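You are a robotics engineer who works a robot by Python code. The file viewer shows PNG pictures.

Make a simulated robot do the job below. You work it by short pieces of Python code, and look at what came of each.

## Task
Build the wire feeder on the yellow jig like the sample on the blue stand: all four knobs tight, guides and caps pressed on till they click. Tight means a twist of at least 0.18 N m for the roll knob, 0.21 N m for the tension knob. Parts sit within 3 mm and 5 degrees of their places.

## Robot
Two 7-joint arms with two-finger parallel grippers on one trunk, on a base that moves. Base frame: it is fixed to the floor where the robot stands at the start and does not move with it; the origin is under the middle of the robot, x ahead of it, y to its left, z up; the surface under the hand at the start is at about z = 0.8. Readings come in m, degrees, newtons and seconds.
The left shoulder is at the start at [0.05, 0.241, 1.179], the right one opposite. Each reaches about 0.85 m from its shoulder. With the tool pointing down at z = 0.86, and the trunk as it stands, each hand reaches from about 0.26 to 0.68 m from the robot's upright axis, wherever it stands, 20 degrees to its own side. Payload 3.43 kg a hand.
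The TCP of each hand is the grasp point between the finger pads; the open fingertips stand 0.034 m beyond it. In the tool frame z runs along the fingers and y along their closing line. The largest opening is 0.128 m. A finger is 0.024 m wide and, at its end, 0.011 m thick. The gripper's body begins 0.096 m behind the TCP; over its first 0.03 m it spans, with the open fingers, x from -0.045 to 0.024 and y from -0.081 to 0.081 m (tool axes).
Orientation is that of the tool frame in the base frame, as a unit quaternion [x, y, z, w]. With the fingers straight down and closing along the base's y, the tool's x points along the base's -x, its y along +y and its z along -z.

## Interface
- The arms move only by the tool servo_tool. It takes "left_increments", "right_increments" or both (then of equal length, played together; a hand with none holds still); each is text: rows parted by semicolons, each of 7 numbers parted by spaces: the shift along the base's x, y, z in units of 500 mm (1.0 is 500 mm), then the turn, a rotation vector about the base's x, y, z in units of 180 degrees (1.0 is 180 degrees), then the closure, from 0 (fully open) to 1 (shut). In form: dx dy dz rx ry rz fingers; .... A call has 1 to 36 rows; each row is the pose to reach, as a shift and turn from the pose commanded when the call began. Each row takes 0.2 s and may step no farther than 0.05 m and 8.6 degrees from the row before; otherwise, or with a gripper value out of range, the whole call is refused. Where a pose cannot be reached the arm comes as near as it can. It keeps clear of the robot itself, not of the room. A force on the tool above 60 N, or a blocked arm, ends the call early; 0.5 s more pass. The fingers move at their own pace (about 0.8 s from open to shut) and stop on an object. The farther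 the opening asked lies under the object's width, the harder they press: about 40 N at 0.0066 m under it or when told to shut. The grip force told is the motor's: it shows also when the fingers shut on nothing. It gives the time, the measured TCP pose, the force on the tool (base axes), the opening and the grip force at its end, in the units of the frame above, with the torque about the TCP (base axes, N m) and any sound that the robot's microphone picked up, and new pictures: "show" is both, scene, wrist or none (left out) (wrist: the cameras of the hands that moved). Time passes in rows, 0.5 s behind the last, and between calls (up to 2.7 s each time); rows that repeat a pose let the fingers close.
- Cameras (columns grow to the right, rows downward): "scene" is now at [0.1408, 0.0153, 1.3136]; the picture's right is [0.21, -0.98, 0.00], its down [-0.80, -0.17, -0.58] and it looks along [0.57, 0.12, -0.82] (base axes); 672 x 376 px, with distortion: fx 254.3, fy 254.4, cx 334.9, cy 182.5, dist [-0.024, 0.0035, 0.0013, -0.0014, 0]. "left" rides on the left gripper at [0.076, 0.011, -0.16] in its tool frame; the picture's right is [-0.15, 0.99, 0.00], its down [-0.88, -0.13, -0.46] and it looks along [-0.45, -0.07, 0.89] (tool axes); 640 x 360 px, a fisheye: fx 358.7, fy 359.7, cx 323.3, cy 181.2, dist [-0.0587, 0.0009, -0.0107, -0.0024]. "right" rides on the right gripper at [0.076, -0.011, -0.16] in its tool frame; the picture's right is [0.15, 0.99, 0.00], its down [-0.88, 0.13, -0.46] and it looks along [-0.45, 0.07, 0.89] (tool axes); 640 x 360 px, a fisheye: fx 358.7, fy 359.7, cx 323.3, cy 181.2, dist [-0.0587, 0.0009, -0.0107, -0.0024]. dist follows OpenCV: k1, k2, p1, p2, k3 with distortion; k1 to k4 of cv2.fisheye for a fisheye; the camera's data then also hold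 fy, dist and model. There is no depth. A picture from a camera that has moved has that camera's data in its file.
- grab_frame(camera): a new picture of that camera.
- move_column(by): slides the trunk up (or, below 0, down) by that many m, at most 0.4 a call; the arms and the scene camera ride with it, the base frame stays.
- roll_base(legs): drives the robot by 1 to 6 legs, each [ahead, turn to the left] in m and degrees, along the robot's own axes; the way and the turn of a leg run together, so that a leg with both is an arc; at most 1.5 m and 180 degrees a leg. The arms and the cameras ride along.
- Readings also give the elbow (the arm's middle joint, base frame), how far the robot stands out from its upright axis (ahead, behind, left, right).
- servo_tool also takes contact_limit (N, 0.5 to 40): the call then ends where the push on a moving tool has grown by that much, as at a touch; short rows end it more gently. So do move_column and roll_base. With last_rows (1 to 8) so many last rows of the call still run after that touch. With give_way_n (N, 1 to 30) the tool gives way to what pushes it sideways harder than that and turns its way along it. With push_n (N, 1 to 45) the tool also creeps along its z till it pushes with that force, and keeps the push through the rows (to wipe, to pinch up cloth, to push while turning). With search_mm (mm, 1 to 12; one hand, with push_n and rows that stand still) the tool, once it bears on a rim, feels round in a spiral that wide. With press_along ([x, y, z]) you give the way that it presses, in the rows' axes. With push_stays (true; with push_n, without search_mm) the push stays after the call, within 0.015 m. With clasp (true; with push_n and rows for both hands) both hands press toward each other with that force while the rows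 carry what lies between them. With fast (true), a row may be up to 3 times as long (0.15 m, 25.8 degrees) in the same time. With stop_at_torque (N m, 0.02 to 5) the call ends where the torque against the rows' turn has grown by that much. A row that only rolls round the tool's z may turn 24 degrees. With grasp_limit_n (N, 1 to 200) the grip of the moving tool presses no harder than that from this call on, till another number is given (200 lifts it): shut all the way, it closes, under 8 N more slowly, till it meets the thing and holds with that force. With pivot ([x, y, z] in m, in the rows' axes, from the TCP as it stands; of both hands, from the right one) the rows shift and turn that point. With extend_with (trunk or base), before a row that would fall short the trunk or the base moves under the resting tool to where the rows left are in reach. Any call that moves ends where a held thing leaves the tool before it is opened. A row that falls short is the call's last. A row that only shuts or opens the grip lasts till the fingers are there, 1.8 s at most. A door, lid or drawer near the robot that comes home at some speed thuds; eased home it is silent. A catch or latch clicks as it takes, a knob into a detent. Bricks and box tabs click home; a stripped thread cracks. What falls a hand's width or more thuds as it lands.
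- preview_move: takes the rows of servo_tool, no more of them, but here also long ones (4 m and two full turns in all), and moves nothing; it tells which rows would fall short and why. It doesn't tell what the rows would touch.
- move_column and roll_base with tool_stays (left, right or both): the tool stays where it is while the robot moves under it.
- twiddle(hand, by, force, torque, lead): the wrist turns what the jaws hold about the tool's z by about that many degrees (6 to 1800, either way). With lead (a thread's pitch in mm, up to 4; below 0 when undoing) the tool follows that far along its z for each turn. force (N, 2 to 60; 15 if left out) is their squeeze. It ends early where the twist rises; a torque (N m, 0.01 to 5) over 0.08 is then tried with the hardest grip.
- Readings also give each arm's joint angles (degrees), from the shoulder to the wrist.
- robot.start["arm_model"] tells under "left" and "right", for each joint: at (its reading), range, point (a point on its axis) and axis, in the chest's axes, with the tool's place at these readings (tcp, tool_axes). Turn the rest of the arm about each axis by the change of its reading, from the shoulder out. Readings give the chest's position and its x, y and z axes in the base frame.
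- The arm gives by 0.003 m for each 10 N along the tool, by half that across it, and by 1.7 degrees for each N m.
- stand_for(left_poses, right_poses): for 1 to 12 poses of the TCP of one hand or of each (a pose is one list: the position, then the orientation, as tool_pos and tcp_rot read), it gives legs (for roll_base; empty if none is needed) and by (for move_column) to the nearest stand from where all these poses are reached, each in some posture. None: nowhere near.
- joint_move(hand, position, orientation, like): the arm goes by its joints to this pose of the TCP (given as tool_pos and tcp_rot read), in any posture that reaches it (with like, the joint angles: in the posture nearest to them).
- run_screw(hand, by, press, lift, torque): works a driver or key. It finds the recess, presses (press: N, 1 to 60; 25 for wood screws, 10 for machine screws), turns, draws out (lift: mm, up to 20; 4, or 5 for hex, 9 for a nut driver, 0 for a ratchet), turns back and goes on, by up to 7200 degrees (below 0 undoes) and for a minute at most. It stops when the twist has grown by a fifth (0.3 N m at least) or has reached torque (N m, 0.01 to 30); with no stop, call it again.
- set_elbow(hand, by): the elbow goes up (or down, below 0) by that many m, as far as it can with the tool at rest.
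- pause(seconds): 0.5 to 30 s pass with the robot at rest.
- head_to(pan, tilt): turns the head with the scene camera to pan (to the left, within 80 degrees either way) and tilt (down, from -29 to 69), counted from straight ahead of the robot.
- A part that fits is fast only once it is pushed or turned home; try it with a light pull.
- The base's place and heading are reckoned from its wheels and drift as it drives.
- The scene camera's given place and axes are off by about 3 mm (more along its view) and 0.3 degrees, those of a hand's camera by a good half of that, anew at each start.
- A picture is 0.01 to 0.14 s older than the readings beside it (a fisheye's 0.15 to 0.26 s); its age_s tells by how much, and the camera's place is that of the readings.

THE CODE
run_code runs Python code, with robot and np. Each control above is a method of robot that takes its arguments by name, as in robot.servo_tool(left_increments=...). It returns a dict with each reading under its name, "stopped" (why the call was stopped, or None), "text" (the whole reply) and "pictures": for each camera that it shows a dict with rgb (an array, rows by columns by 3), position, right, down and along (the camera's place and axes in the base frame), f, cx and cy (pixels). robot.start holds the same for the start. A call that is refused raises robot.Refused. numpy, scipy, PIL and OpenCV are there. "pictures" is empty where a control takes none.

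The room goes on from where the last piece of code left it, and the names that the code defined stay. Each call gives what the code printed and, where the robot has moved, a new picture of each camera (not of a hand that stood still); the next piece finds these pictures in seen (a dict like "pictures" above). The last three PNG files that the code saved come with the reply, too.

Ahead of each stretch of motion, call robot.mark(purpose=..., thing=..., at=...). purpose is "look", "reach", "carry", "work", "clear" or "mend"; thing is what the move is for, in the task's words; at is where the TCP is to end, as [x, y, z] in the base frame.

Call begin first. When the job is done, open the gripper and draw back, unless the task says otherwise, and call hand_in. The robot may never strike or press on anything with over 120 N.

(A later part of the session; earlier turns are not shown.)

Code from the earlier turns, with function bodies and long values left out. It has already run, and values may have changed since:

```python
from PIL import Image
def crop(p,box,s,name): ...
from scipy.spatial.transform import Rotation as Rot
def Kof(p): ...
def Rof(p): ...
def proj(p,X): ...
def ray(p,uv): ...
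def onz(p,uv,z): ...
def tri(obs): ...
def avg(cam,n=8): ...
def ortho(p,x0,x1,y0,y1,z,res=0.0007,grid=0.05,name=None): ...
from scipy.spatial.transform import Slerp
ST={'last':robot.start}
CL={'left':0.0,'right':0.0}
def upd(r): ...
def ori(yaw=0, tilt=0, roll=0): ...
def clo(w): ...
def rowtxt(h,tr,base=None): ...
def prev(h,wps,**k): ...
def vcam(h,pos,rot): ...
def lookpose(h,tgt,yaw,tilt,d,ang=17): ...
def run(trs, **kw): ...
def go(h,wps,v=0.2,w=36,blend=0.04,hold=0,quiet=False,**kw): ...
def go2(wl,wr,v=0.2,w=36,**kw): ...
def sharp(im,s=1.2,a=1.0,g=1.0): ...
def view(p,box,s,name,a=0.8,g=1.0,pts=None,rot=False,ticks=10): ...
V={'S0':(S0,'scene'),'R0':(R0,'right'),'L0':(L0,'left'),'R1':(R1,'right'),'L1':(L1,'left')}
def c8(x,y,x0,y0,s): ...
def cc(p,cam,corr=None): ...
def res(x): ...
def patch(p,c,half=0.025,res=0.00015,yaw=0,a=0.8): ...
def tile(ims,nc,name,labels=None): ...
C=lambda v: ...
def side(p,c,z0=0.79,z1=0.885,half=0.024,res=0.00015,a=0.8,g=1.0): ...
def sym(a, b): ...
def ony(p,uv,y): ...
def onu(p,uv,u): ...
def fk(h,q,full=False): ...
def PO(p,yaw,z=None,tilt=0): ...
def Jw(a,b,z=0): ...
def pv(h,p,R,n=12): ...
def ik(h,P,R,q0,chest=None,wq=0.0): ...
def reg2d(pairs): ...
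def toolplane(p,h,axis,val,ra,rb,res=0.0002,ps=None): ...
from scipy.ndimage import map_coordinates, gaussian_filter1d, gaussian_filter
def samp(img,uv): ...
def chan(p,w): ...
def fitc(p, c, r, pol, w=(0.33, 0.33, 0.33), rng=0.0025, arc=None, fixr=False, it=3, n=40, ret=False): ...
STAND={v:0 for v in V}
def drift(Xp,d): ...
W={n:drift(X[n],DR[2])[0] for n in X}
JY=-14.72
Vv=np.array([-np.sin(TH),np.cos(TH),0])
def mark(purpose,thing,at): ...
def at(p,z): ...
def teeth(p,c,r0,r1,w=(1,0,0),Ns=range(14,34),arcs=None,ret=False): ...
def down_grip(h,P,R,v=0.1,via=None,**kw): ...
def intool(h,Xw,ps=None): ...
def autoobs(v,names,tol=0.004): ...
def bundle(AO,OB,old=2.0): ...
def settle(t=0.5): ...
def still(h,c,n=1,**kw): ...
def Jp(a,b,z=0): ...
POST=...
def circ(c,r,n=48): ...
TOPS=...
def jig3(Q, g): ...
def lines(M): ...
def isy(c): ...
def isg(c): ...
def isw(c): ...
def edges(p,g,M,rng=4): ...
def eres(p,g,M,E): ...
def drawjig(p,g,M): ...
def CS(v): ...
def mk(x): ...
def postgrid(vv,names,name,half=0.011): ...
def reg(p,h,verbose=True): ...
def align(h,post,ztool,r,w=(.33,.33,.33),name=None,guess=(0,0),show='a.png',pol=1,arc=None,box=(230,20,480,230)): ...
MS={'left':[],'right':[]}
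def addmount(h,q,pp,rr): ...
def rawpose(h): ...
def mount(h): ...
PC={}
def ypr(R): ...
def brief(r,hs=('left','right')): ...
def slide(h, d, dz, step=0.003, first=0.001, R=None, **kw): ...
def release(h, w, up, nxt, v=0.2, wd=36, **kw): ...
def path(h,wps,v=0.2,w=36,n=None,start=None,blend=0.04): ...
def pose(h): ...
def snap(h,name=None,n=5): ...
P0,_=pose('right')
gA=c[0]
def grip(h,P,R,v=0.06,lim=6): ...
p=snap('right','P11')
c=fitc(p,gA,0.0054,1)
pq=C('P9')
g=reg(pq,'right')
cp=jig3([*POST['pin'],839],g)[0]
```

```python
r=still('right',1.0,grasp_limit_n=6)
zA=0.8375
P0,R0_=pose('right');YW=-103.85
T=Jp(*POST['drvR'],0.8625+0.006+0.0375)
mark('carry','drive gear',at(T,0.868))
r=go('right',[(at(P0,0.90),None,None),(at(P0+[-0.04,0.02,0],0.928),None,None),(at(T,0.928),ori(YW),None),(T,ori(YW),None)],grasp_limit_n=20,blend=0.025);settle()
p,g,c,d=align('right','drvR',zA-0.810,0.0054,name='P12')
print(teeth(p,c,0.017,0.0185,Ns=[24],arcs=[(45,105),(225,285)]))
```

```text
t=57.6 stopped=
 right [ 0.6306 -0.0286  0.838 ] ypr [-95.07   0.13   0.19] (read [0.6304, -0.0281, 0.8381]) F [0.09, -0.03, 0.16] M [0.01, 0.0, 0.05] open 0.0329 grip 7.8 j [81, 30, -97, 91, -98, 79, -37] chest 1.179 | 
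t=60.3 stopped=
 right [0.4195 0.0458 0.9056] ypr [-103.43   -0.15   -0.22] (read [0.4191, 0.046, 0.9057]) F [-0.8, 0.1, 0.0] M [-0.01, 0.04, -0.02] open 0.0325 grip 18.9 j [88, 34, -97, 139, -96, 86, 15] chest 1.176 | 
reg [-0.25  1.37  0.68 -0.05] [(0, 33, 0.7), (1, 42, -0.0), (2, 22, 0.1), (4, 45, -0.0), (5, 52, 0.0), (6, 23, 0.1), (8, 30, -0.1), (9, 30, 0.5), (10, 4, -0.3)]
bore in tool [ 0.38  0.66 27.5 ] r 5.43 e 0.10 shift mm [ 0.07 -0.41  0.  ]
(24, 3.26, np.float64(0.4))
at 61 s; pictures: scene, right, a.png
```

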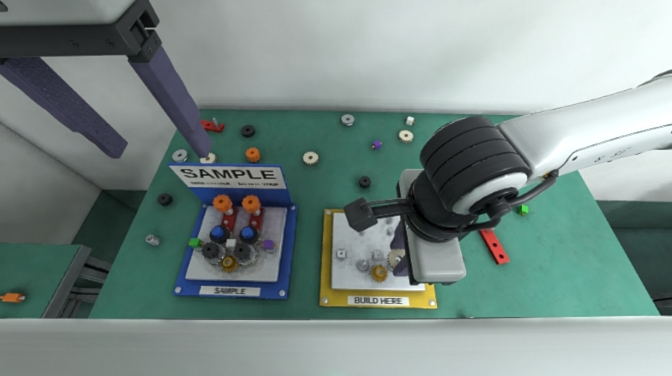

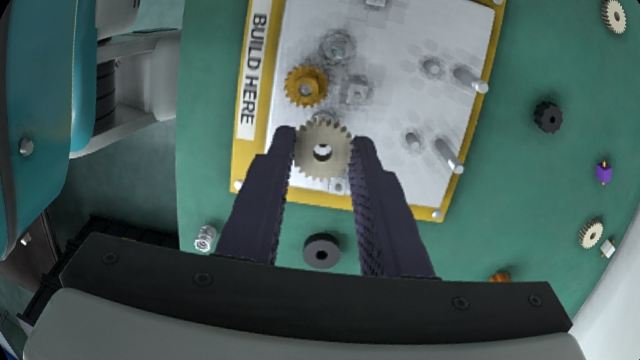

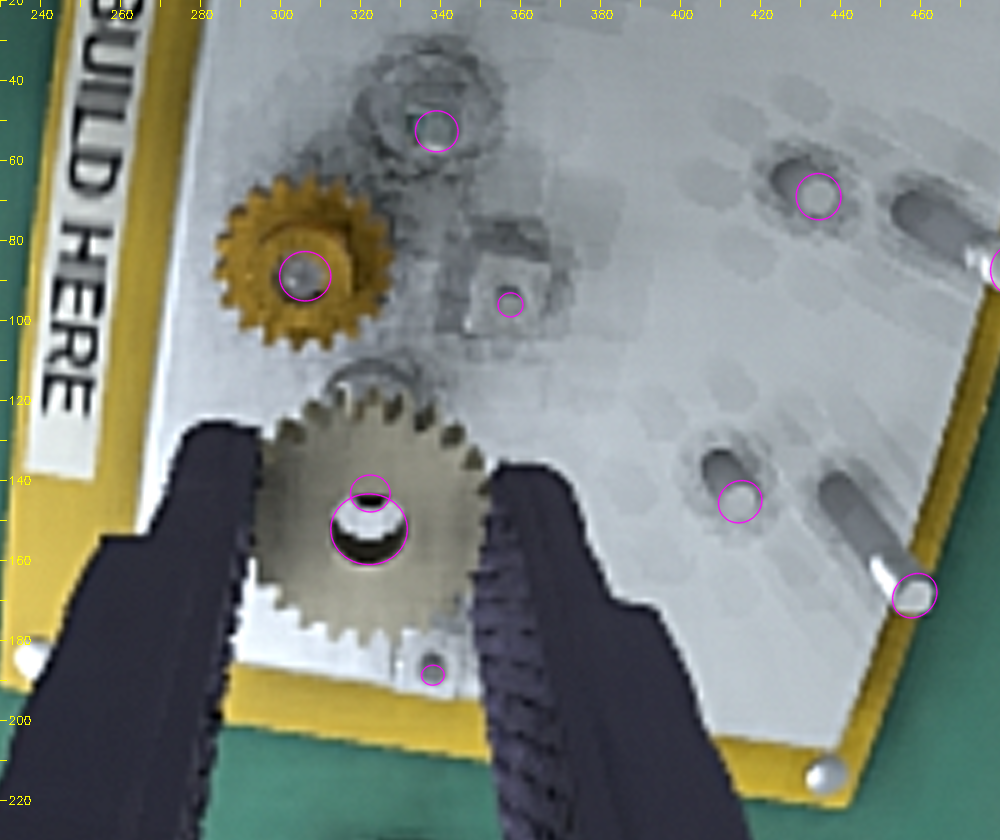

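```python
P0,_=pose('right')
r=slide('right',d,P0[2]-0.863,step=0.003,contact_limit=4)
settle()
p,g,c,d=align('right','drvR',zA-0.810,0.0054,name='P13')
```

```text
t=64.3 stopped=stopped in row 15 (right hand): the force on the tool changed by as much as was asked; the commanded pose now 
 right [0.4192 0.0453 0.8678] ypr [-103.45   -0.21   -0.17] (read [0.4197, 0.0451, 0.8676]) F [0.4, 1.3, 0.5] M [0.04, -0.03, 0.01] open 0.0325 grip 18.7 j [84, 34, -101, 138, -104, 84, 14] chest 1.176 | 
reg [ 0.81  0.59  0.62 -0.01] [(0, 29, 0.8), (1, 42, -0.0), (2, 21, -0.0), (4, 44, 0.1), (5, 52, 0.1), (6, 23, 0.1), (8, 29, -0.0), (9, 30, 0.8), (10, 4, -0.3)]
bore in tool [ 2.13 -0.13 27.5 ] r 6.42 e 0.50 shift mm [ 0.65 -1.58  0.  ]
at 65 s; pictures: scene, right, a.png
```

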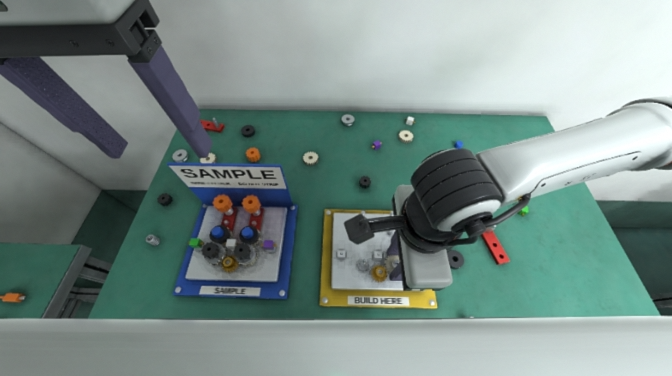

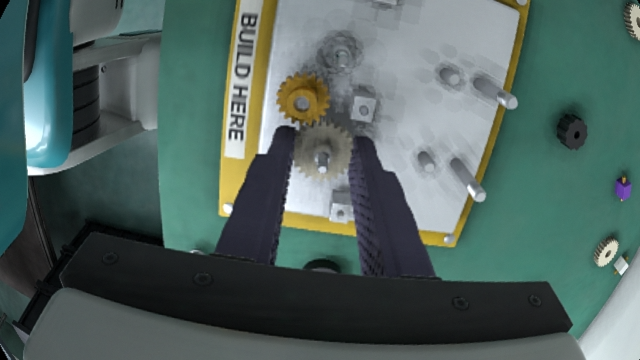

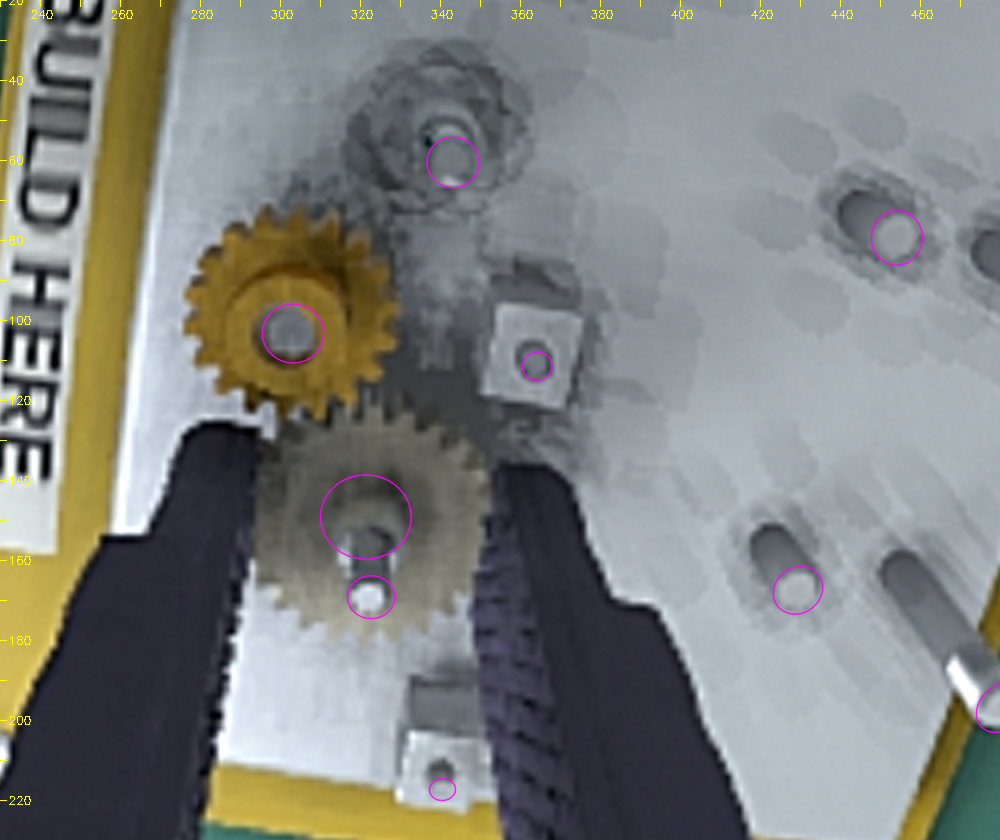

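```python
CMD={'left':None,'right':None};LOG=[]
def run(trs,**kw):
    base={h:pose(h) for h in trs}
    a={h+'_increments':rowtxt(h,t,base[h]) for h,t in trs.items()}
    r=upd(robot.servo_tool(**a,**kw))
    for h,t in trs.items():
        CL[h]=t[-1][2]
        if not r['stopped']: LOG.append((h,t[-1][0]-base[h][0],pose(h)[0]-t[-1][0]))
    return r
def letgo(h,w,up,nxt,thing,nthing,nat,v=0.2,wd=36):
    P0,R0=pose(h);mark('clear',thing,P0+[0,0,up])
    r=still(h,clo(w));mark('reach',nthing,nat)
    return go(h,[(P0+[0,0,up],R0,None)]+nxt,v=v,w=wd,blend=0.02)
gC=W['gearC']
ph=teeth(C('L5'),gC,0.017,0.0185,Ns=[24]);print(ph)
r=letgo('right',0.041,0.052,[(at(gC,0.92),ori(-85),0.054),(at(gC,0.868),None,None)],'drive gear','second drive gear',at(gC,0.836));settle()
p=snap('right','P14');c=fitc(p,gC,0.0054,1);ph=teeth(p,c[0],0.017,0.0185,Ns=[24]);print(c,ph);gC=c[0]
```

```text
(24, 3.81, np.float64(0.6))
t=65.6 stopped=
 right [0.4184 0.043  0.8685] ypr [-103.93   -0.12   -0.24] (read [0.4178, 0.0423, 0.8677]) F [0.13, 1.57, -0.37] M [0.02, 0.0, 0.02] open 0.0415 grip 0.0 j [84, 35, -101, 138, -105, 84, 15] chest 1.176 | 
t=68.7 stopped=
 right [0.7154 0.1488 0.8682] ypr [-84.62  -0.05   0.11] (read [0.7145, 0.1492, 0.8678]) F [1.1, 0.3, 0.7] M [0.0, 0.02, 0.03] open 0.0545 grip 0.1 j [84, -7, -94, 52, -93, 83, -49] chest 1.176 | 
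(array([0.7156, 0.1478, 0.81  ]), np.float64(0.0053158307792403455), np.float64(0.08886657317115457)) (24, 4.46, np.float64(22.7))
at 69 s; pictures: scene, right
```

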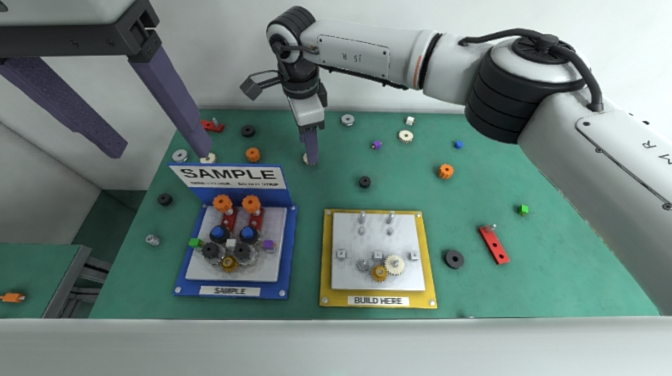

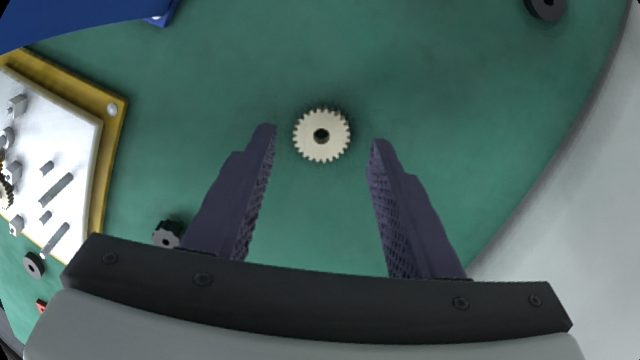

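```python
def grip(h,P,R,v=0.06,lim=6,tol=(-0.0016,0.0024)):
    r=go(h,[(P,R,None)],v=v,quiet=True);pp,_=pose(h)
    if not(tol[0]<pp[2]-P[2]<tol[1]) or np.linalg.norm(pp[:2]-P[:2])>0.0035 or r['stopped']:
        brief(r,(h,));raise Exception('off target, not closing')
    z1=pp[2];r=still(h,1.0,grasp_limit_n=lim);return r,(z1+pose(h)[0][2]+P[2])/3
r,zA=grip('right',at(gC,0.8365),ori(-84.74));print(zA)
assert 0.03<r['right_opening']<0.04
P0,R0_=pose('right');YW=-104.7
T=Jp(*POST['drvL'],0.8625+0.006+zA-0.8)
mark('carry','second drive gear',at(T,0.868))
r=go('right',[(at(P0,0.90),None,None),(at(P0+[-0.05,-0.01,0],0.928),None,None),(at(T,0.928),ori(YW),None),(T,ori(YW),None)],grasp_limit_n=20,blend=0.025);settle()
p,g,c,d=align('right','drvL',zA-0.810,0.0054,name='P15')
```

```text
t=73.9 stopped=
 right [0.7167 0.1464 0.8356] ypr [-84.61  -0.03  -0.29] (read [0.7174, 0.1472, 0.8359]) F [0.0, 0.09, -0.06] M [-0.02, -0.02, -0.01] open 0.0328 grip 8.2 j [80, -8, -96, 49, -94, 81, -51] chest 1.176 | 
0.8358753680980208
t=77.0 stopped=
 right [0.433  0.0996 0.9049] ypr [-104.95    0.07   -0.09] (read [0.4332, 0.0991, 0.9051]) F [-0.2, 0.4, 0.1] M [-0.02, 0.01, 0.0] open 0.0325 grip 18.2 j [87, 22, -96, 132, -97, 86, 22] chest 1.178 | 
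reg [-0.31  1.18  1.43 -0.06] [(0, 25, 0.9), (1, 39, 0.1), (2, 16, -0.2), (3, 42, -0.5), (4, 49, 0.0), (5, 50, 0.1), (6, 24, -0.2), (7, 53, 0.2), (8, 31, -0.1), (9, 19, 0.5), (11, 4, 0.4)]
bore in tool [ 1.    0.7  25.88] r 5.48 e 0.07 shift mm [-0.37 -0.14  0.  ]
at 77 s; pictures: scene, right, a.png
```

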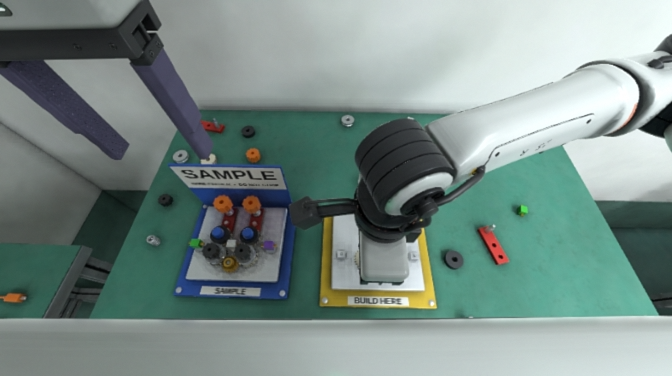

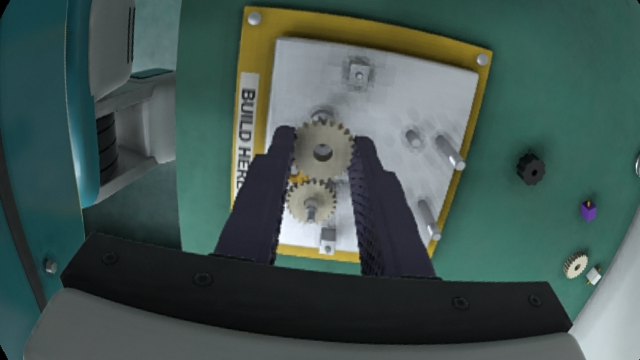

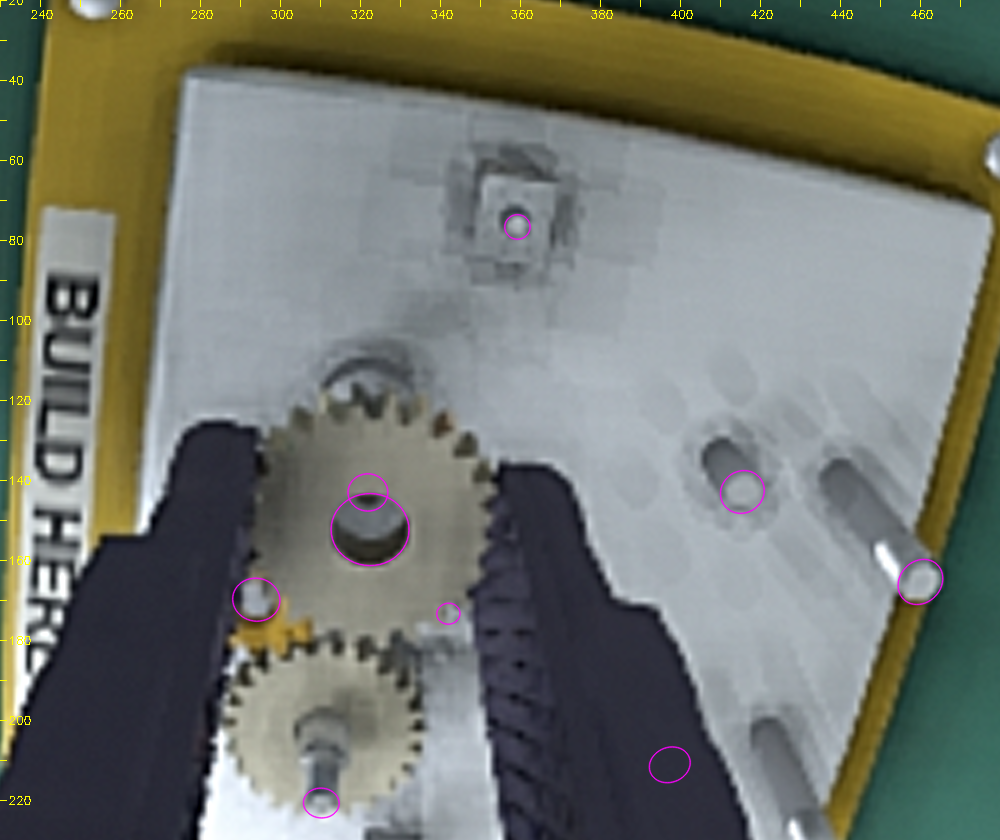

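```python
P0,_=pose('right')
r=slide('right',d,P0[2]-(zA+0.026),step=0.003,contact_limit=4)
zs=pose('right')[0][2]-(zA-0.8);print('seat',zs)
assert zs<0.8325
a1=(W['arm1h']+W['arm1m'])/2
wp=[(at(a1,0.925),ori(-180),0.046),(at(a1,0.885),None,None)]
r=letgo('right',0.041,0.056,wp,'second drive gear','red arm',at(a1,0.836),wd=40);settle()
p=snap('right','P16')
h1=fitc(p,at(W['arm1h'],0.81),0.0043,1,(1,0,0));h2=fitc(p,at(W['arm1m'],0.81),0.0043,1,(1,0,0));print(h1,h2)
Image.fromarray(patch(p,at(W['arm1m'],0.81),0.05,0.0001)).save('a.png')
```

```text
t=81.3 stopped=stopped in row 16 (right hand): the force on the tool changed by as much as was asked; the commanded pose now 
 right [0.433  0.0982 0.8655] ypr [-104.91    0.12   -0.05] (read [0.4325, 0.0981, 0.8655]) F [0.8, 0.4, 0.3] M [-0.01, 0.03, -0.03] open 0.0325 grip 18.4 j [83, 22, -101, 130, -104, 84, 21] chest 1.178 | 
seat 0.8296515353437154
t=82.1 stopped=
 right [0.4329 0.0983 0.8661] ypr [-104.92    0.18    0.26] (read [0.4324, 0.0982, 0.8656]) F [-0.06, -0.17, -0.15] M [0.0, 0.01, -0.01] open 0.0416 grip 0.0 j [83, 22, -101, 131, -104, 84, 22] chest 1.178 | 
t=85.6 stopped=
 right [ 0.402  -0.1751  0.887 ] ypr [-179.87   -0.07   -0.08] (read [0.4017, -0.1754, 0.8868]) F [0.2, -1.3, -0.4] M [-0.01, 0.01, 0.03] open 0.0462 grip 0.0 j [83, 85, -95, 137, -99, 82, 39] chest 1.174 | 
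(array([ 0.3886, -0.1746,  0.81  ]), np.float64(0.0044719821656964516), np.float64(0.12034496116299273)) (array([ 0.4127, -0.1746,  0.81  ]), np.float64(0.004524949088144701), np.float64(0.08051091708458735))
at 86 s; pictures: scene, right, a.png
```

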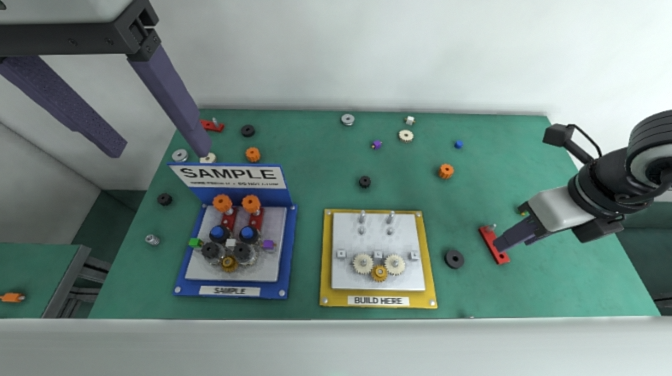

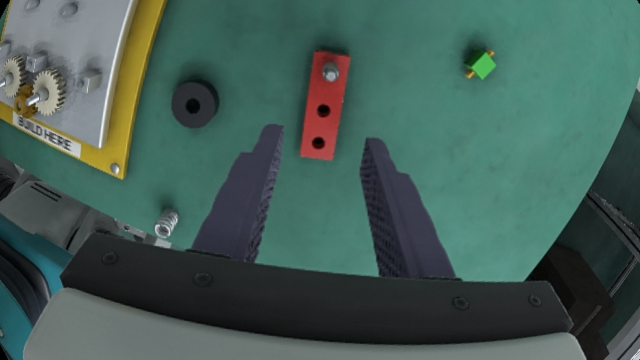

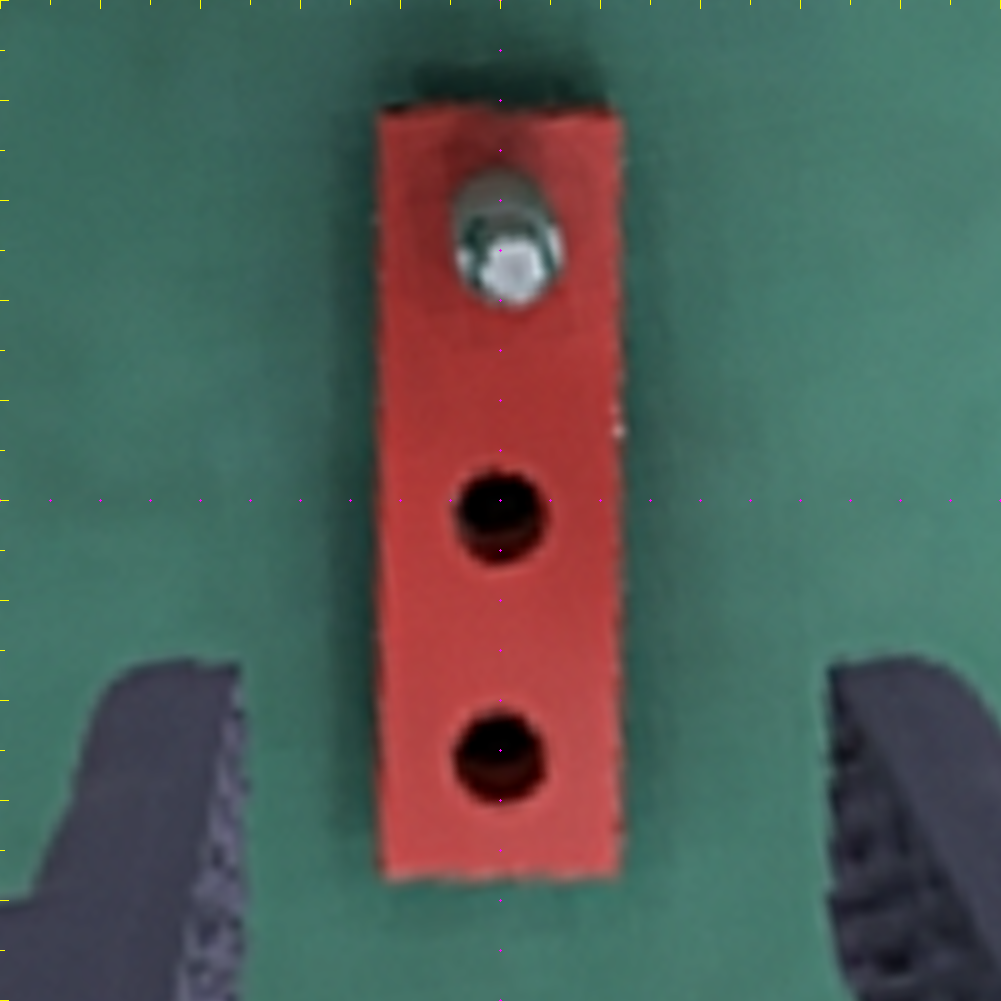

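```python
a1=(h1[0]+h2[0])/2
r,zA=grip('right',at(a1,0.8365),ori(-180));print(zA)
assert 0.02<r['right_opening']<0.026
P0,R0_=pose('right');YW=JY
POST['armR']=(50.1,-28);POST['armL']=(50.1,28)
T=Jp(*POST['armR'],0.8655+0.006+zA-0.8)
wp=[(at(P0,0.885),ori(-175),None),(at(P0+[0.03,0.05,0],0.93),ori(-130),None),(at(T,0.93),ori(YW),None),(T,ori(YW),None)]
prev('right',wp+[(at(T,0.855),None,None)],w=40)
mark('carry','red arm',at(T,0.856))
r=go('right',wp,grasp_limit_n=25,blend=0.025,w=40);settle()
def alignarm(h,sd,zt,name):
    p=snap(h,name);g=reg(p,h);pp,rr=pose(h);ds=[];cs=[]
    for n in('stud'+sd,'piv'+sd):
        T=jig3([*POST[n],0],g)[0];c,rad,e=fitc(p,at(T,pp[2]-zt),0.0045,1,(1,-1,0) if 0 else (1,0,0),rng=0.002,it=4)
        c2,rad2,e2=fitc(p,c,0.0045,1,(1,-0.7,-0.3),rng=0.0015,it=3)
        d=T-c;d[2]=0;ds.append(d);cs.append(c);print(n,(intool(h,c)*1000).round(2),'r %.2f e %.2f'%(rad*1000,e),(d*1000).round(2),'alt',((T-c2)*1000).round(2)[:2],round(rad2*1000,2),round(e2,2))
    v=cs[0]-cs[1];dy=JY+g[3]-np.degrees(np.arctan2(v[1],v[0]));print('yaw fix',dy)
    view(p,(230,20,430,220),5,'a.png',pts=[proj(p,circ(c,0.0045)) for c in cs]+[proj(p,circ(jig3([*POST[n],z*1000],g)[0],r_)) for n,(z,r_) in TOPS.items()])
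    return p,g,ds,dy
p,g,ds,dy=alignarm('right','R',zA-0.81,'P17')
```

```text
t=87.7 stopped=
 right [ 0.4017 -0.1732  0.8347] ypr [179.73  -0.24  -0.08] (read [0.4013, -0.173, 0.8348]) F [0.6, 0.6, 0.5] M [0.0, 0.0, 0.01] open 0.0462 grip 0.1 j [77, 82, -101, 133, -108, 74, 41] chest 1.178 | 
Traceback (most recent call last):
  File "code48", line 3, in <module>
    r,zA=grip('right',at(a1,0.8365),ori(-180));print(zA)
         ~~~~^^^^^^^^^^^^^^^^^^^^^^^^^^^^^^^^^
  File "code46", line 5, in grip
    brief(r,(h,));raise Exception('off target, not closing')
                  ^^^^^^^^^^^^^^^^^^^^^^^^^^^^^^^^^^^^^^^^^^
Exception: off target, not closing
at 88 s; pictures: scene, right
```

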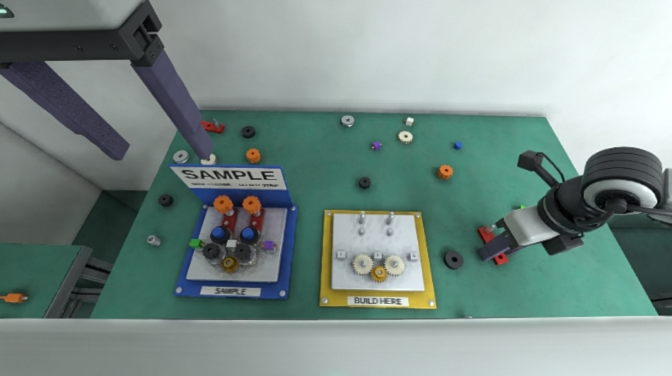

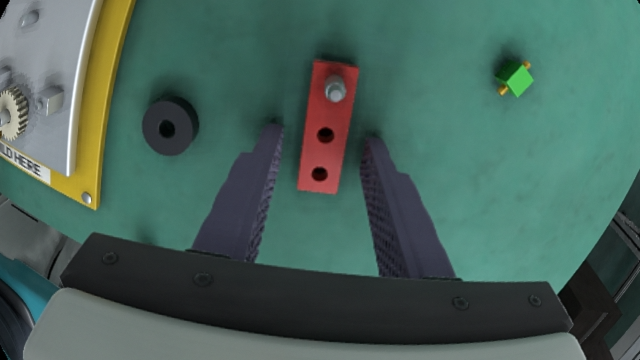

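```python
for l in LOG:print(l[0],(l[1]*1000).round(0),(l[2]*1000).round(1))
r=still('right',1.0,grasp_limit_n=6);zA=0.835
assert 0.02<r['right_opening']<0.026
P0,R0_=pose('right');YW=JY
POST['armR']=(50.1,-28);POST['armL']=(50.1,28)
T=Jp(*POST['armR'],0.8655+0.006+zA-0.8)
wp=[(at(P0,0.885),ori(-175),None),(at(P0+[0.03,0.05,0],0.93),ori(-130),None),(at(T,0.93),ori(YW),None),(T,ori(YW),None)]
prev('right',wp+[(at(T,0.855),None,None)],w=40)
def alignarm(h,sd,zt,name):
    p=snap(h,name);g=reg(p,h);pp,rr=pose(h);ds=[];cs=[]
    for n in('stud'+sd,'piv'+sd):
        T=jig3([*POST[n],0],g)[0];c,rad,e=fitc(p,at(T,pp[2]-zt),0.0045,1,(1,0,0),rng=0.002,it=4)
        c2,rad2,e2=fitc(p,c,0.0045,1,(1,-0.7,-0.3),rng=0.0015,it=3)
        d=T-c2;d[2]=0;ds.append(d);cs.append(c2);print(n,(intool(h,c2)*1000).round(2),'r %.2f e %.2f'%(rad2*1000,e2),(d*1000).round(2),'alt',((T-c)*1000).round(2)[:2],round(rad*1000,2),round(e,2))
    v=cs[0]-cs[1];dy=JY+g[3]-np.degrees(np.arctan2(v[1],v[0]));print('yaw fix',dy)
    view(p,(230,20,430,220),5,'a.png',pts=[proj(p,circ(c,0.0045)) for c in cs]+[proj(p,circ(jig3([*POST[n],z*1000],g)[0],r_)) for n,(z,r_) in TOPS.items()])
    return p,g,ds,dy
mark('carry','red arm',at(T,0.856))
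r=go('right',wp,grasp_limit_n=25,blend=0.025,w=40);settle()
p,g,ds,dy=alignarm('right','R',zA-0.81,'P17')
```

```text
right [297. 103.  -0.] [-0.   2.3  0.2]
right [  0.  -1. -31.] [ 0.4 -0.8 -1. ]
right [-283.  -47.   69.] [-0.9  0.6  0.6]
right [ -30. -273.   19.] [-0.5 -0.7  2. ]
right [ -1.   0. -50.] [ 1.1  1.4 -1.8]
t=91.5 stopped=
 right [ 0.4016 -0.1734  0.8347] ypr [179.73  -0.23  -0.01] (read [0.4012, -0.1732, 0.8347]) F [0.02, -0.01, -0.15] M [0.0, 0.04, 0.0] open 0.0237 grip 8.7 j [77, 82, -101, 133, -108, 74, 41] chest 1.178 | 
every row is in reach
t=96.9 stopped=
 right [0.4947 0.025  0.9072] ypr [-14.54   0.13   0.3 ] (read [0.4944, 0.0252, 0.9071]) F [0.3, -0.3, -0.6] M [0.02, -0.03, 0.0] open 0.0233 grip 22.1 j [88, 37, -95, 125, -95, 85, -90] chest 1.180 | 
reg [-0.64  1.89  1.3   0.01] [(1, 16, -0.0), (2, 31, 0.1), (3, 42, -0.2), (5, 28, 0.1), (6, 35, -0.1), (7, 48, 0.1)]
studR [-13.08   0.7   24.98] r 4.47 e 0.14 [-1.18  1.12  0.  ] alt [-1.5   1.07] 4.21 0.25
pivR [11.45  0.61 25.03] r 4.64 e 0.07 [-0.78  1.17  0.  ] alt [-0.17  1.2 ] 4.97 0.22
yaw fix -0.351089711949955
at 97 s; pictures: scene, right, a.png
```

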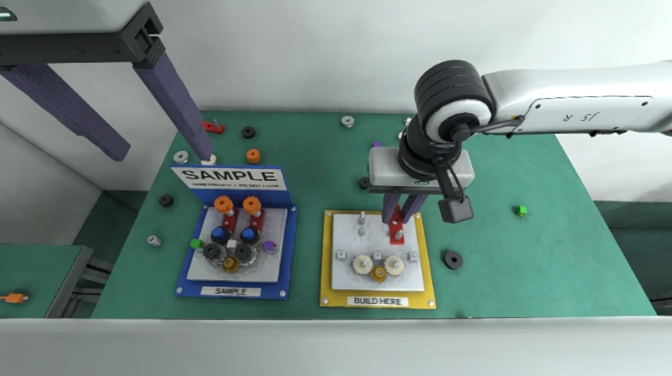

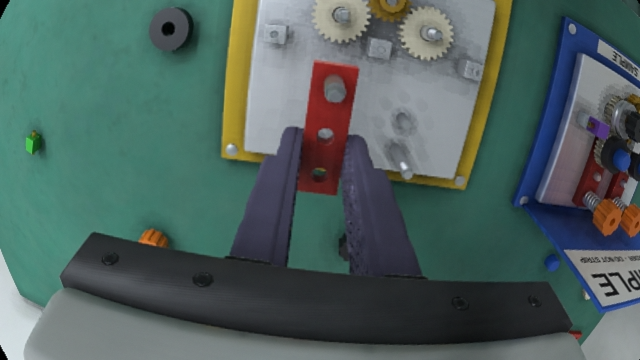

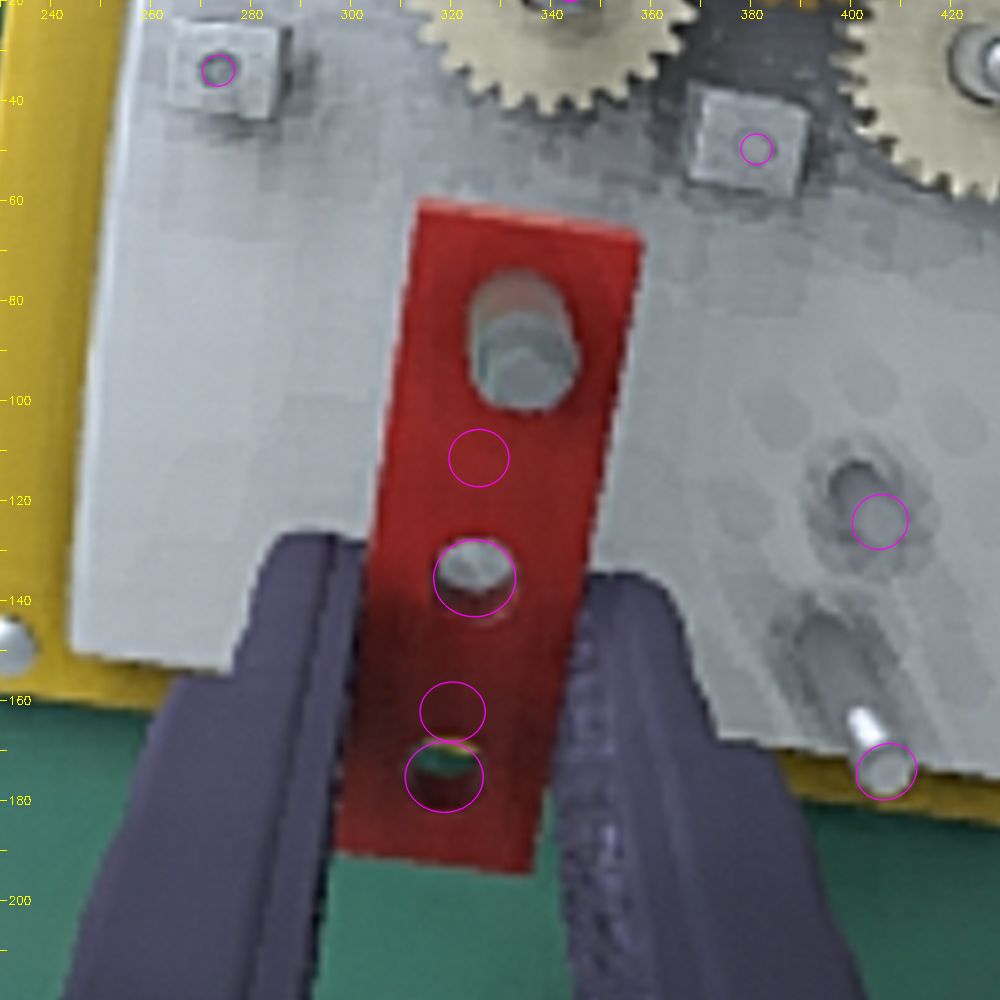

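```python
def run(trs,**kw):
    base={h:pose(h) for h in trs}
    a={h+'_increments':rowtxt(h,t,base[h]) for h,t in trs.items()}
    r=upd(robot.servo_tool(**a,**kw))
    plain=not r['stopped'] and not any(k in kw for k in('push_n','give_way_n','search_mm')) and 'short' not in r['text']
    for h,t in trs.items():
        CL[h]=t[-1][2];m,R=pose(h);e=m-t[-1][0]
        if plain and np.linalg.norm(e)<0.004 and np.linalg.norm(r[h+'_contact_force'])<3:
            LOG.append((h,t[-1][0]-base[h][0],e));PC[(h,r['clock'])]=(t[-1][0]+0.5*e,Rot.concatenate([R,t[-1][1]]).mean())
    return r
def keep(fn):
    old={h:PC.get((h,ST['last']['clock'])) for h in('left','right')};r=upd(fn())
    for h,o in old.items():
        if o is not None:
            m,R=pose(h)
            if np.linalg.norm(m-o[0])<0.002: PC[(h,r['clock'])]=(0.8*o[0]+0.2*m,o[1])
    return r
def settle(t=0.5): return keep(lambda:robot.pause(seconds=t))
def still(h,c,n=1,**kw):
    r=keep(lambda:robot.servo_tool(**{h+'_increments':'; '.join(['0 0 0 0 0 0 %.4f'%c]*n)},**kw));CL[h]=c;brief(r,(h,));return r
P0,R0_=pose('right')
r=slide('right',np.mean(ds,0),P0[2]-0.851,step=0.003,R=Rot.from_euler('z',-0.25,degrees=True)*R0_,contact_limit=4)
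print('seat',pose('right')[0][2]-(zA-0.8))
```

```text
t=102.0 stopped=stopped in row 20 (right hand): the force on the tool changed by as much as was asked; the commanded pose now 
 right [0.4935 0.0261 0.8544] ypr [-14.59   0.02   0.39] (read [0.4938, 0.0266, 0.8548]) F [-0.8, 0.3, 0.7] M [-0.03, -0.03, 0.03] open 0.0233 grip 22.1 j [82, 36, -100, 123, -104, 81, -90] chest 1.180 | 
seat 0.8194278449526484
at 102 s; pictures: scene, right
```

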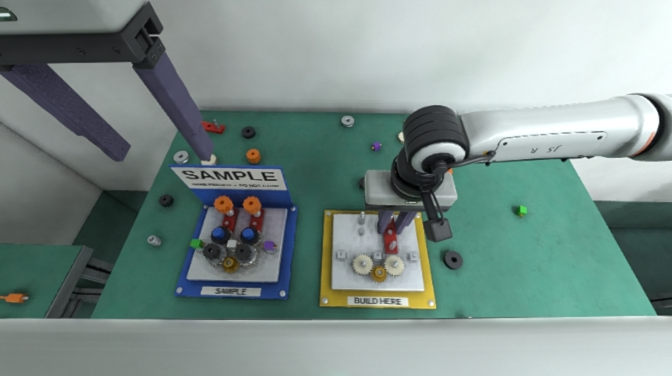

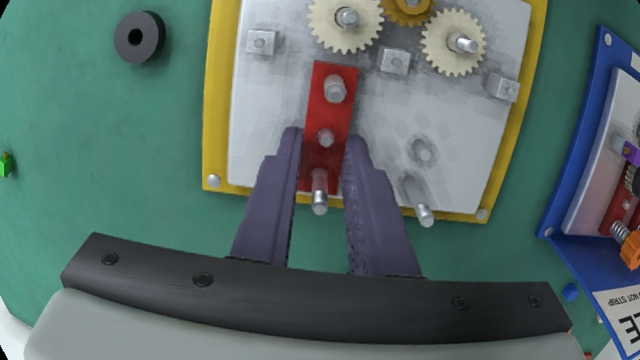

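```python
P0,R0_=pose('right');mark('clear','red arm',P0+[0,0,0.06])
r=still('right',clo(0.036));settle();p=snap('right','P18');g=reg(p,'right')
def armpos(p,g,sd,z=830):
    # side and end edges of a seated arm -> pin place in the jig frame
    y0=-28 if sd=='R' else 28;im=chan(p,(1,-0.7,-0.3));out=[]
    def scan(A,n):
        s=np.linspace(-3,3,61);I=samp(im,proj(p,jig3(np.array(A)+s[:,None]*np.array(n),g)));G=-np.gradient(gaussian_filter1d(I,2));j=G.argmax();return s[j],G[j]
    for x in(0,4,8,12,16,20,24,28):
        a,ga=scan((x,y0+12,z),(0,1,0));b,gb=scan((x,y0-12,z),(0,-1,0));out.append((x,(a-b)/2,a+b+24))
    e=[scan((-3,y0+y,z),(-1,0,0))[0] for y in(-9,-6,6,9)]
    print(np.round(out,2).tolist(),np.round(e,2));return out,e
o,e=armpos(p,g,'R')
tile([patch(p,jig3([*POST['idlR'],z],g)[0],0.016,0.00008,JY) for z in(830,852,860)],3,'b.png')
gB=W['gearB'];mark('reach','idler gear',at(gB,0.836))
r=go('right',[(P0+[0,0,0.06],R0_,None),(at(gB,0.915),ori(-35),0.054),(at(gB,0.868),None,None)],blend=0.02);settle()
p=snap('right','P19');c=fitc(p,gB,0.0054,1);ph=teeth(p,c[0],0.017,0.0185,Ns=[24]);print(c,ph);gB=c[0]
```

```text
t=102.8 stopped=
 right [0.4934 0.0261 0.8544] ypr [-14.59   0.02   0.39] (read [0.4938, 0.027, 0.8548]) F [-0.1, 0.02, 0.15] M [-0.02, 0.03, -0.01] open 0.0363 grip 0.0 j [82, 35, -100, 123, -104, 82, -89] chest 1.180 | 
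reg [-1.02  2.15  1.64  0.39] [(1, 20, -0.1), (2, 31, -0.3), (3, 39, -0.1), (5, 28, 0.1), (6, 35, 0.2), (7, 49, 0.0)]
[[0.0, -0.85, 23.5], [4.0, -0.85, 23.5], [8.0, -0.85, 23.7], [12.0, -0.75, 23.5], [16.0, -0.8, 23.8], [20.0, -0.75, 23.7], [24.0, -0.8, 23.6], [28.0, -0.95, 23.7]] [-0.4 -0.1 -0.8 -0.6]
t=106.1 stopped=
 right [ 0.7308 -0.1086  0.8677] ypr [-35.03   0.09  -0.22] (read [0.7314, -0.1081, 0.8681]) F [0.1, 0.2, 0.1] M [0.0, -0.05, 0.0] open 0.0541 grip 0.1 j [83, 22, -92, 56, -93, 83, -123] chest 1.180 | 
(array([ 0.7299, -0.1074,  0.81  ]), np.float64(0.005308795511092888), np.float64(0.11192678315789995)) (24, 2.05, np.float64(21.8))
at 107 s; pictures: scene, right, b.png
```

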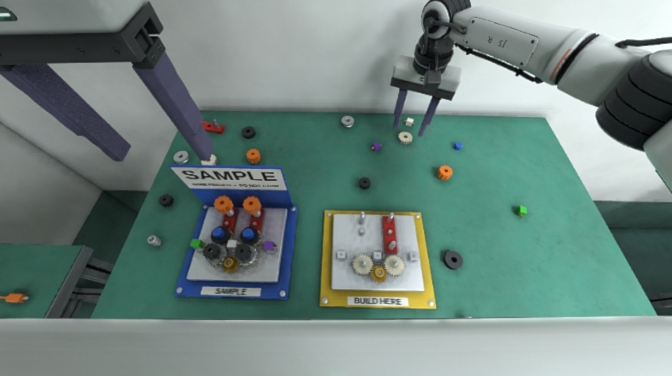

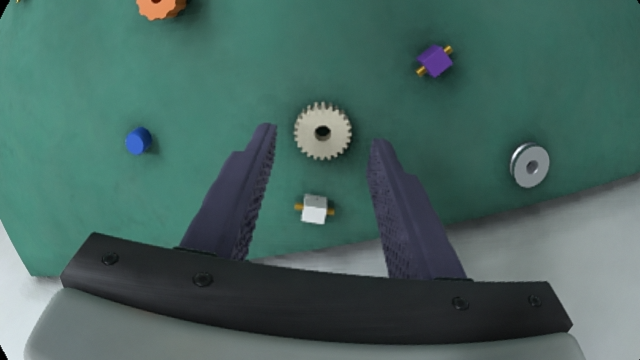

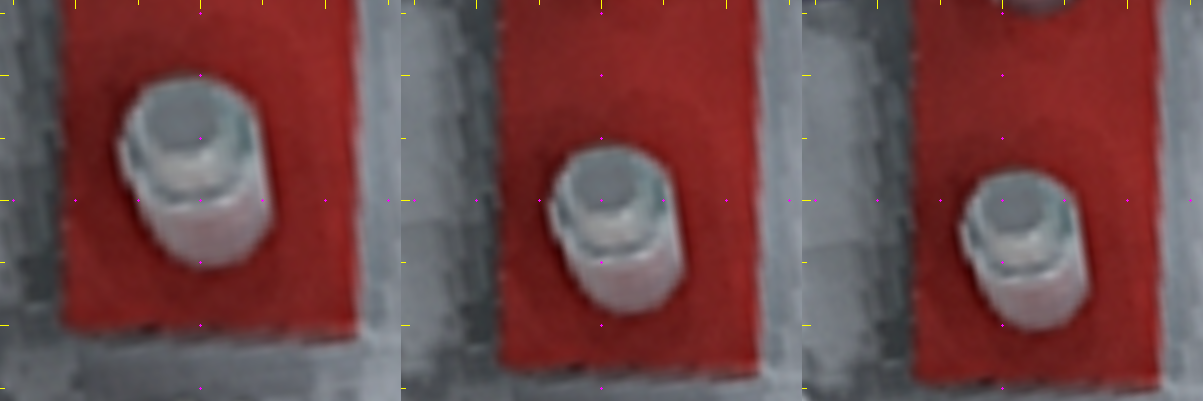

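```python
POST['idlR']=(7.9,-28.5);TOPS['idlR']=(0.857,0.003)
r,zA=grip('right',at(gB,0.8365),ori(-31.7),tol=(-0.002,0.0024));print(zA)
assert 0.03<r['right_opening']<0.04
P0,R0_=pose('right');YW=-34.7
T=Jp(*POST['idlR'],0.858+0.012+zA-0.8)+[0,0.001,0]
mark('carry','idler gear',at(T,0.866))
r=go('right',[(at(P0,0.895),None,None),(at(P0+[-0.05,0.02,0],0.925),None,None),(at(T,0.925),ori(YW),None),(T,ori(YW),None)],grasp_limit_n=20,blend=0.025);settle()
p,g,c,d=align('right','idlR',zA-0.810,0.0054,name='P20')
Image.fromarray(patch(p,jig3([*POST['idlR'],830],g)[0],0.05,0.00012,JY)).save('b.png')
```

```text
t=110.7 stopped=
 right [ 0.7295 -0.1079  0.8372] ypr [-31.87  -0.03   0.11] (read [0.7291, -0.1077, 0.8389]) F [-0.06, -0.11, 0.15] M [0.0, 0.03, -0.01] open 0.0331 grip 7.4 j [80, 22, -93, 55, -94, 80, -127] chest 1.180 | 
0.836922653990221
t=113.7 stopped=
 right [0.4537 0.036  0.9067] ypr [-34.62  -0.05  -0.2 ] (read [0.4528, 0.0364, 0.9066]) F [0.2, -0.6, -0.4] M [0.0, 0.0, -0.02] open 0.0322 grip 18.3 j [88, 36, -95, 133, -95, 87, -61] chest 1.174 | 
reg [ 1.3   1.28  1.15 -0.1 ] [(0, 33, 0.3), (1, 27, 0.1), (2, 25, -0.0), (3, 42, -0.0), (4, 4, -0.2), (5, 33, 0.1), (6, 41, -0.1), (7, 46, 0.0), (9, 9, 0.8)]
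bore in tool [ 0.92  0.53 26.92] r 5.36 e 0.10 shift mm [ 2.23 -0.26  0.  ]
at 114 s; pictures: scene, right, a.png, b.png
```

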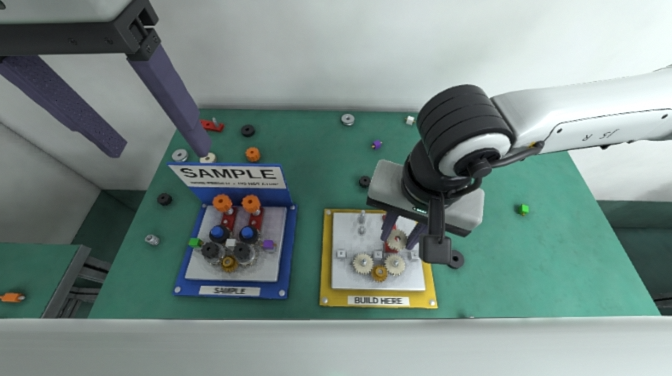

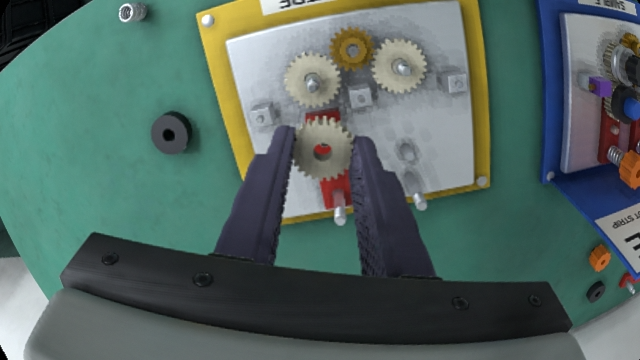

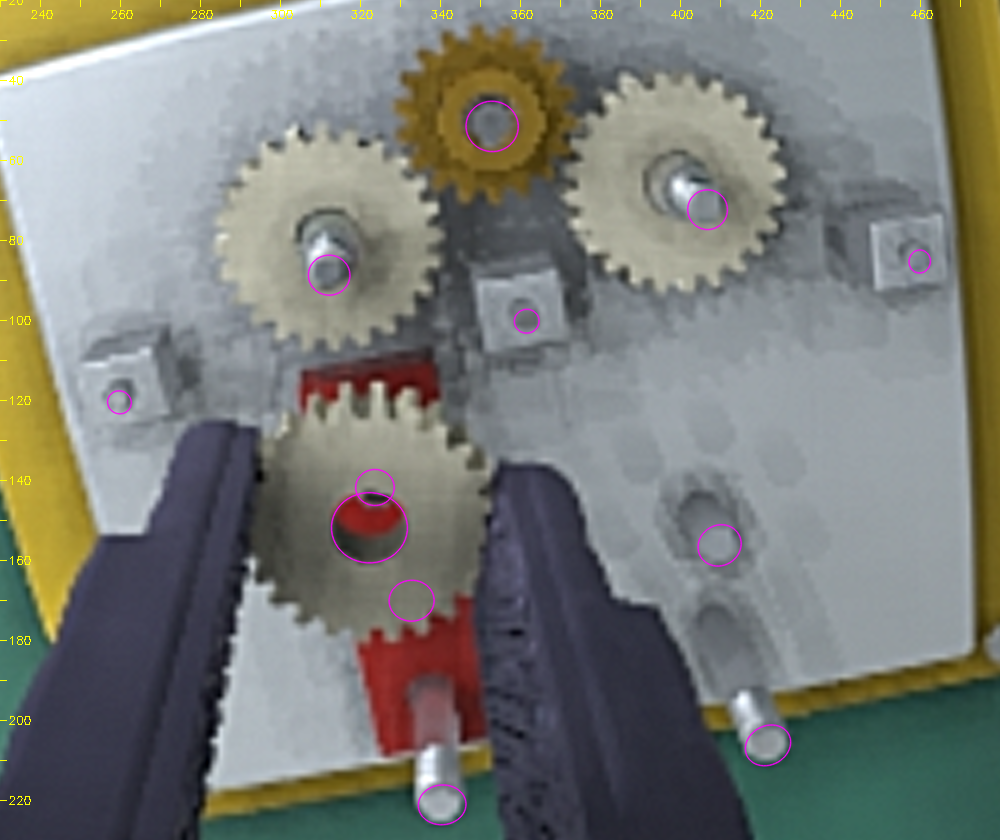

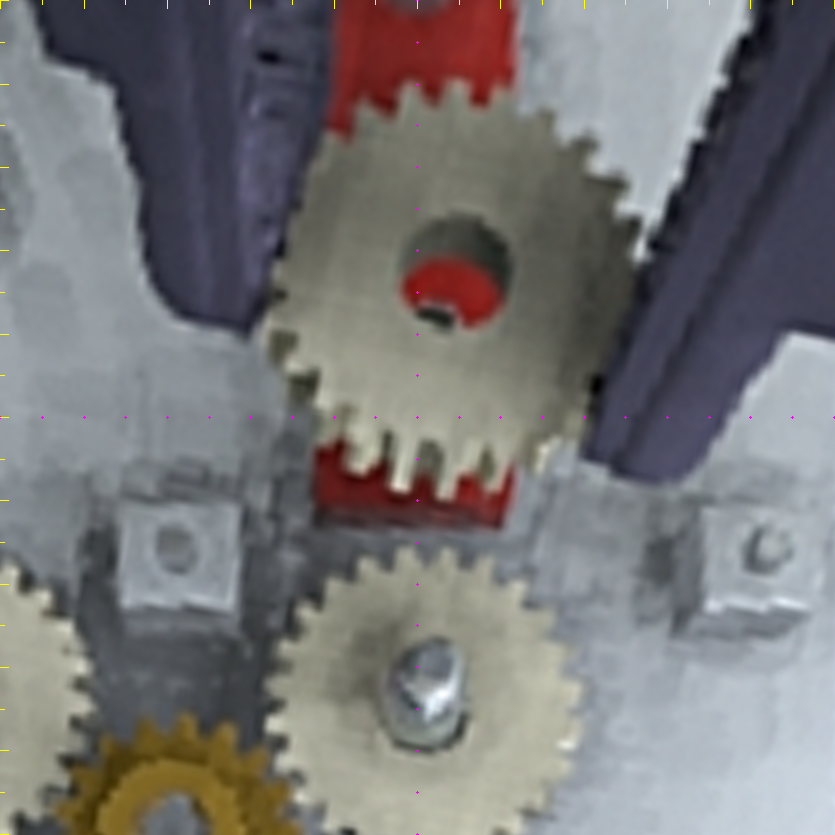

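```python
POST['idlR']=(7.9,-28.3)
P0,_=pose('right')
r=slide('right',d+Vv*0.0002,P0[2]-(zA+0.026),step=0.003,first=0.002,contact_limit=4)
zs=pose('right')[0][2]-(zA-0.8);print('seat',zs)
```

```text
t=117.8 stopped=stopped in row 15 (right hand): the force on the tool changed by as much as was asked; the commanded pose now 
 right [0.4565 0.0378 0.8671] ypr [-34.48  -0.04  -0.42] (read [0.4566, 0.0372, 0.8672]) F [0.8, 0.6, 0.0] M [0.0, 0.02, 0.0] open 0.0322 grip 18.3 j [84, 35, -100, 131, -102, 84, -62] chest 1.174 | 
seat 0.8302033114599072
at 118 s; pictures: scene, right
```

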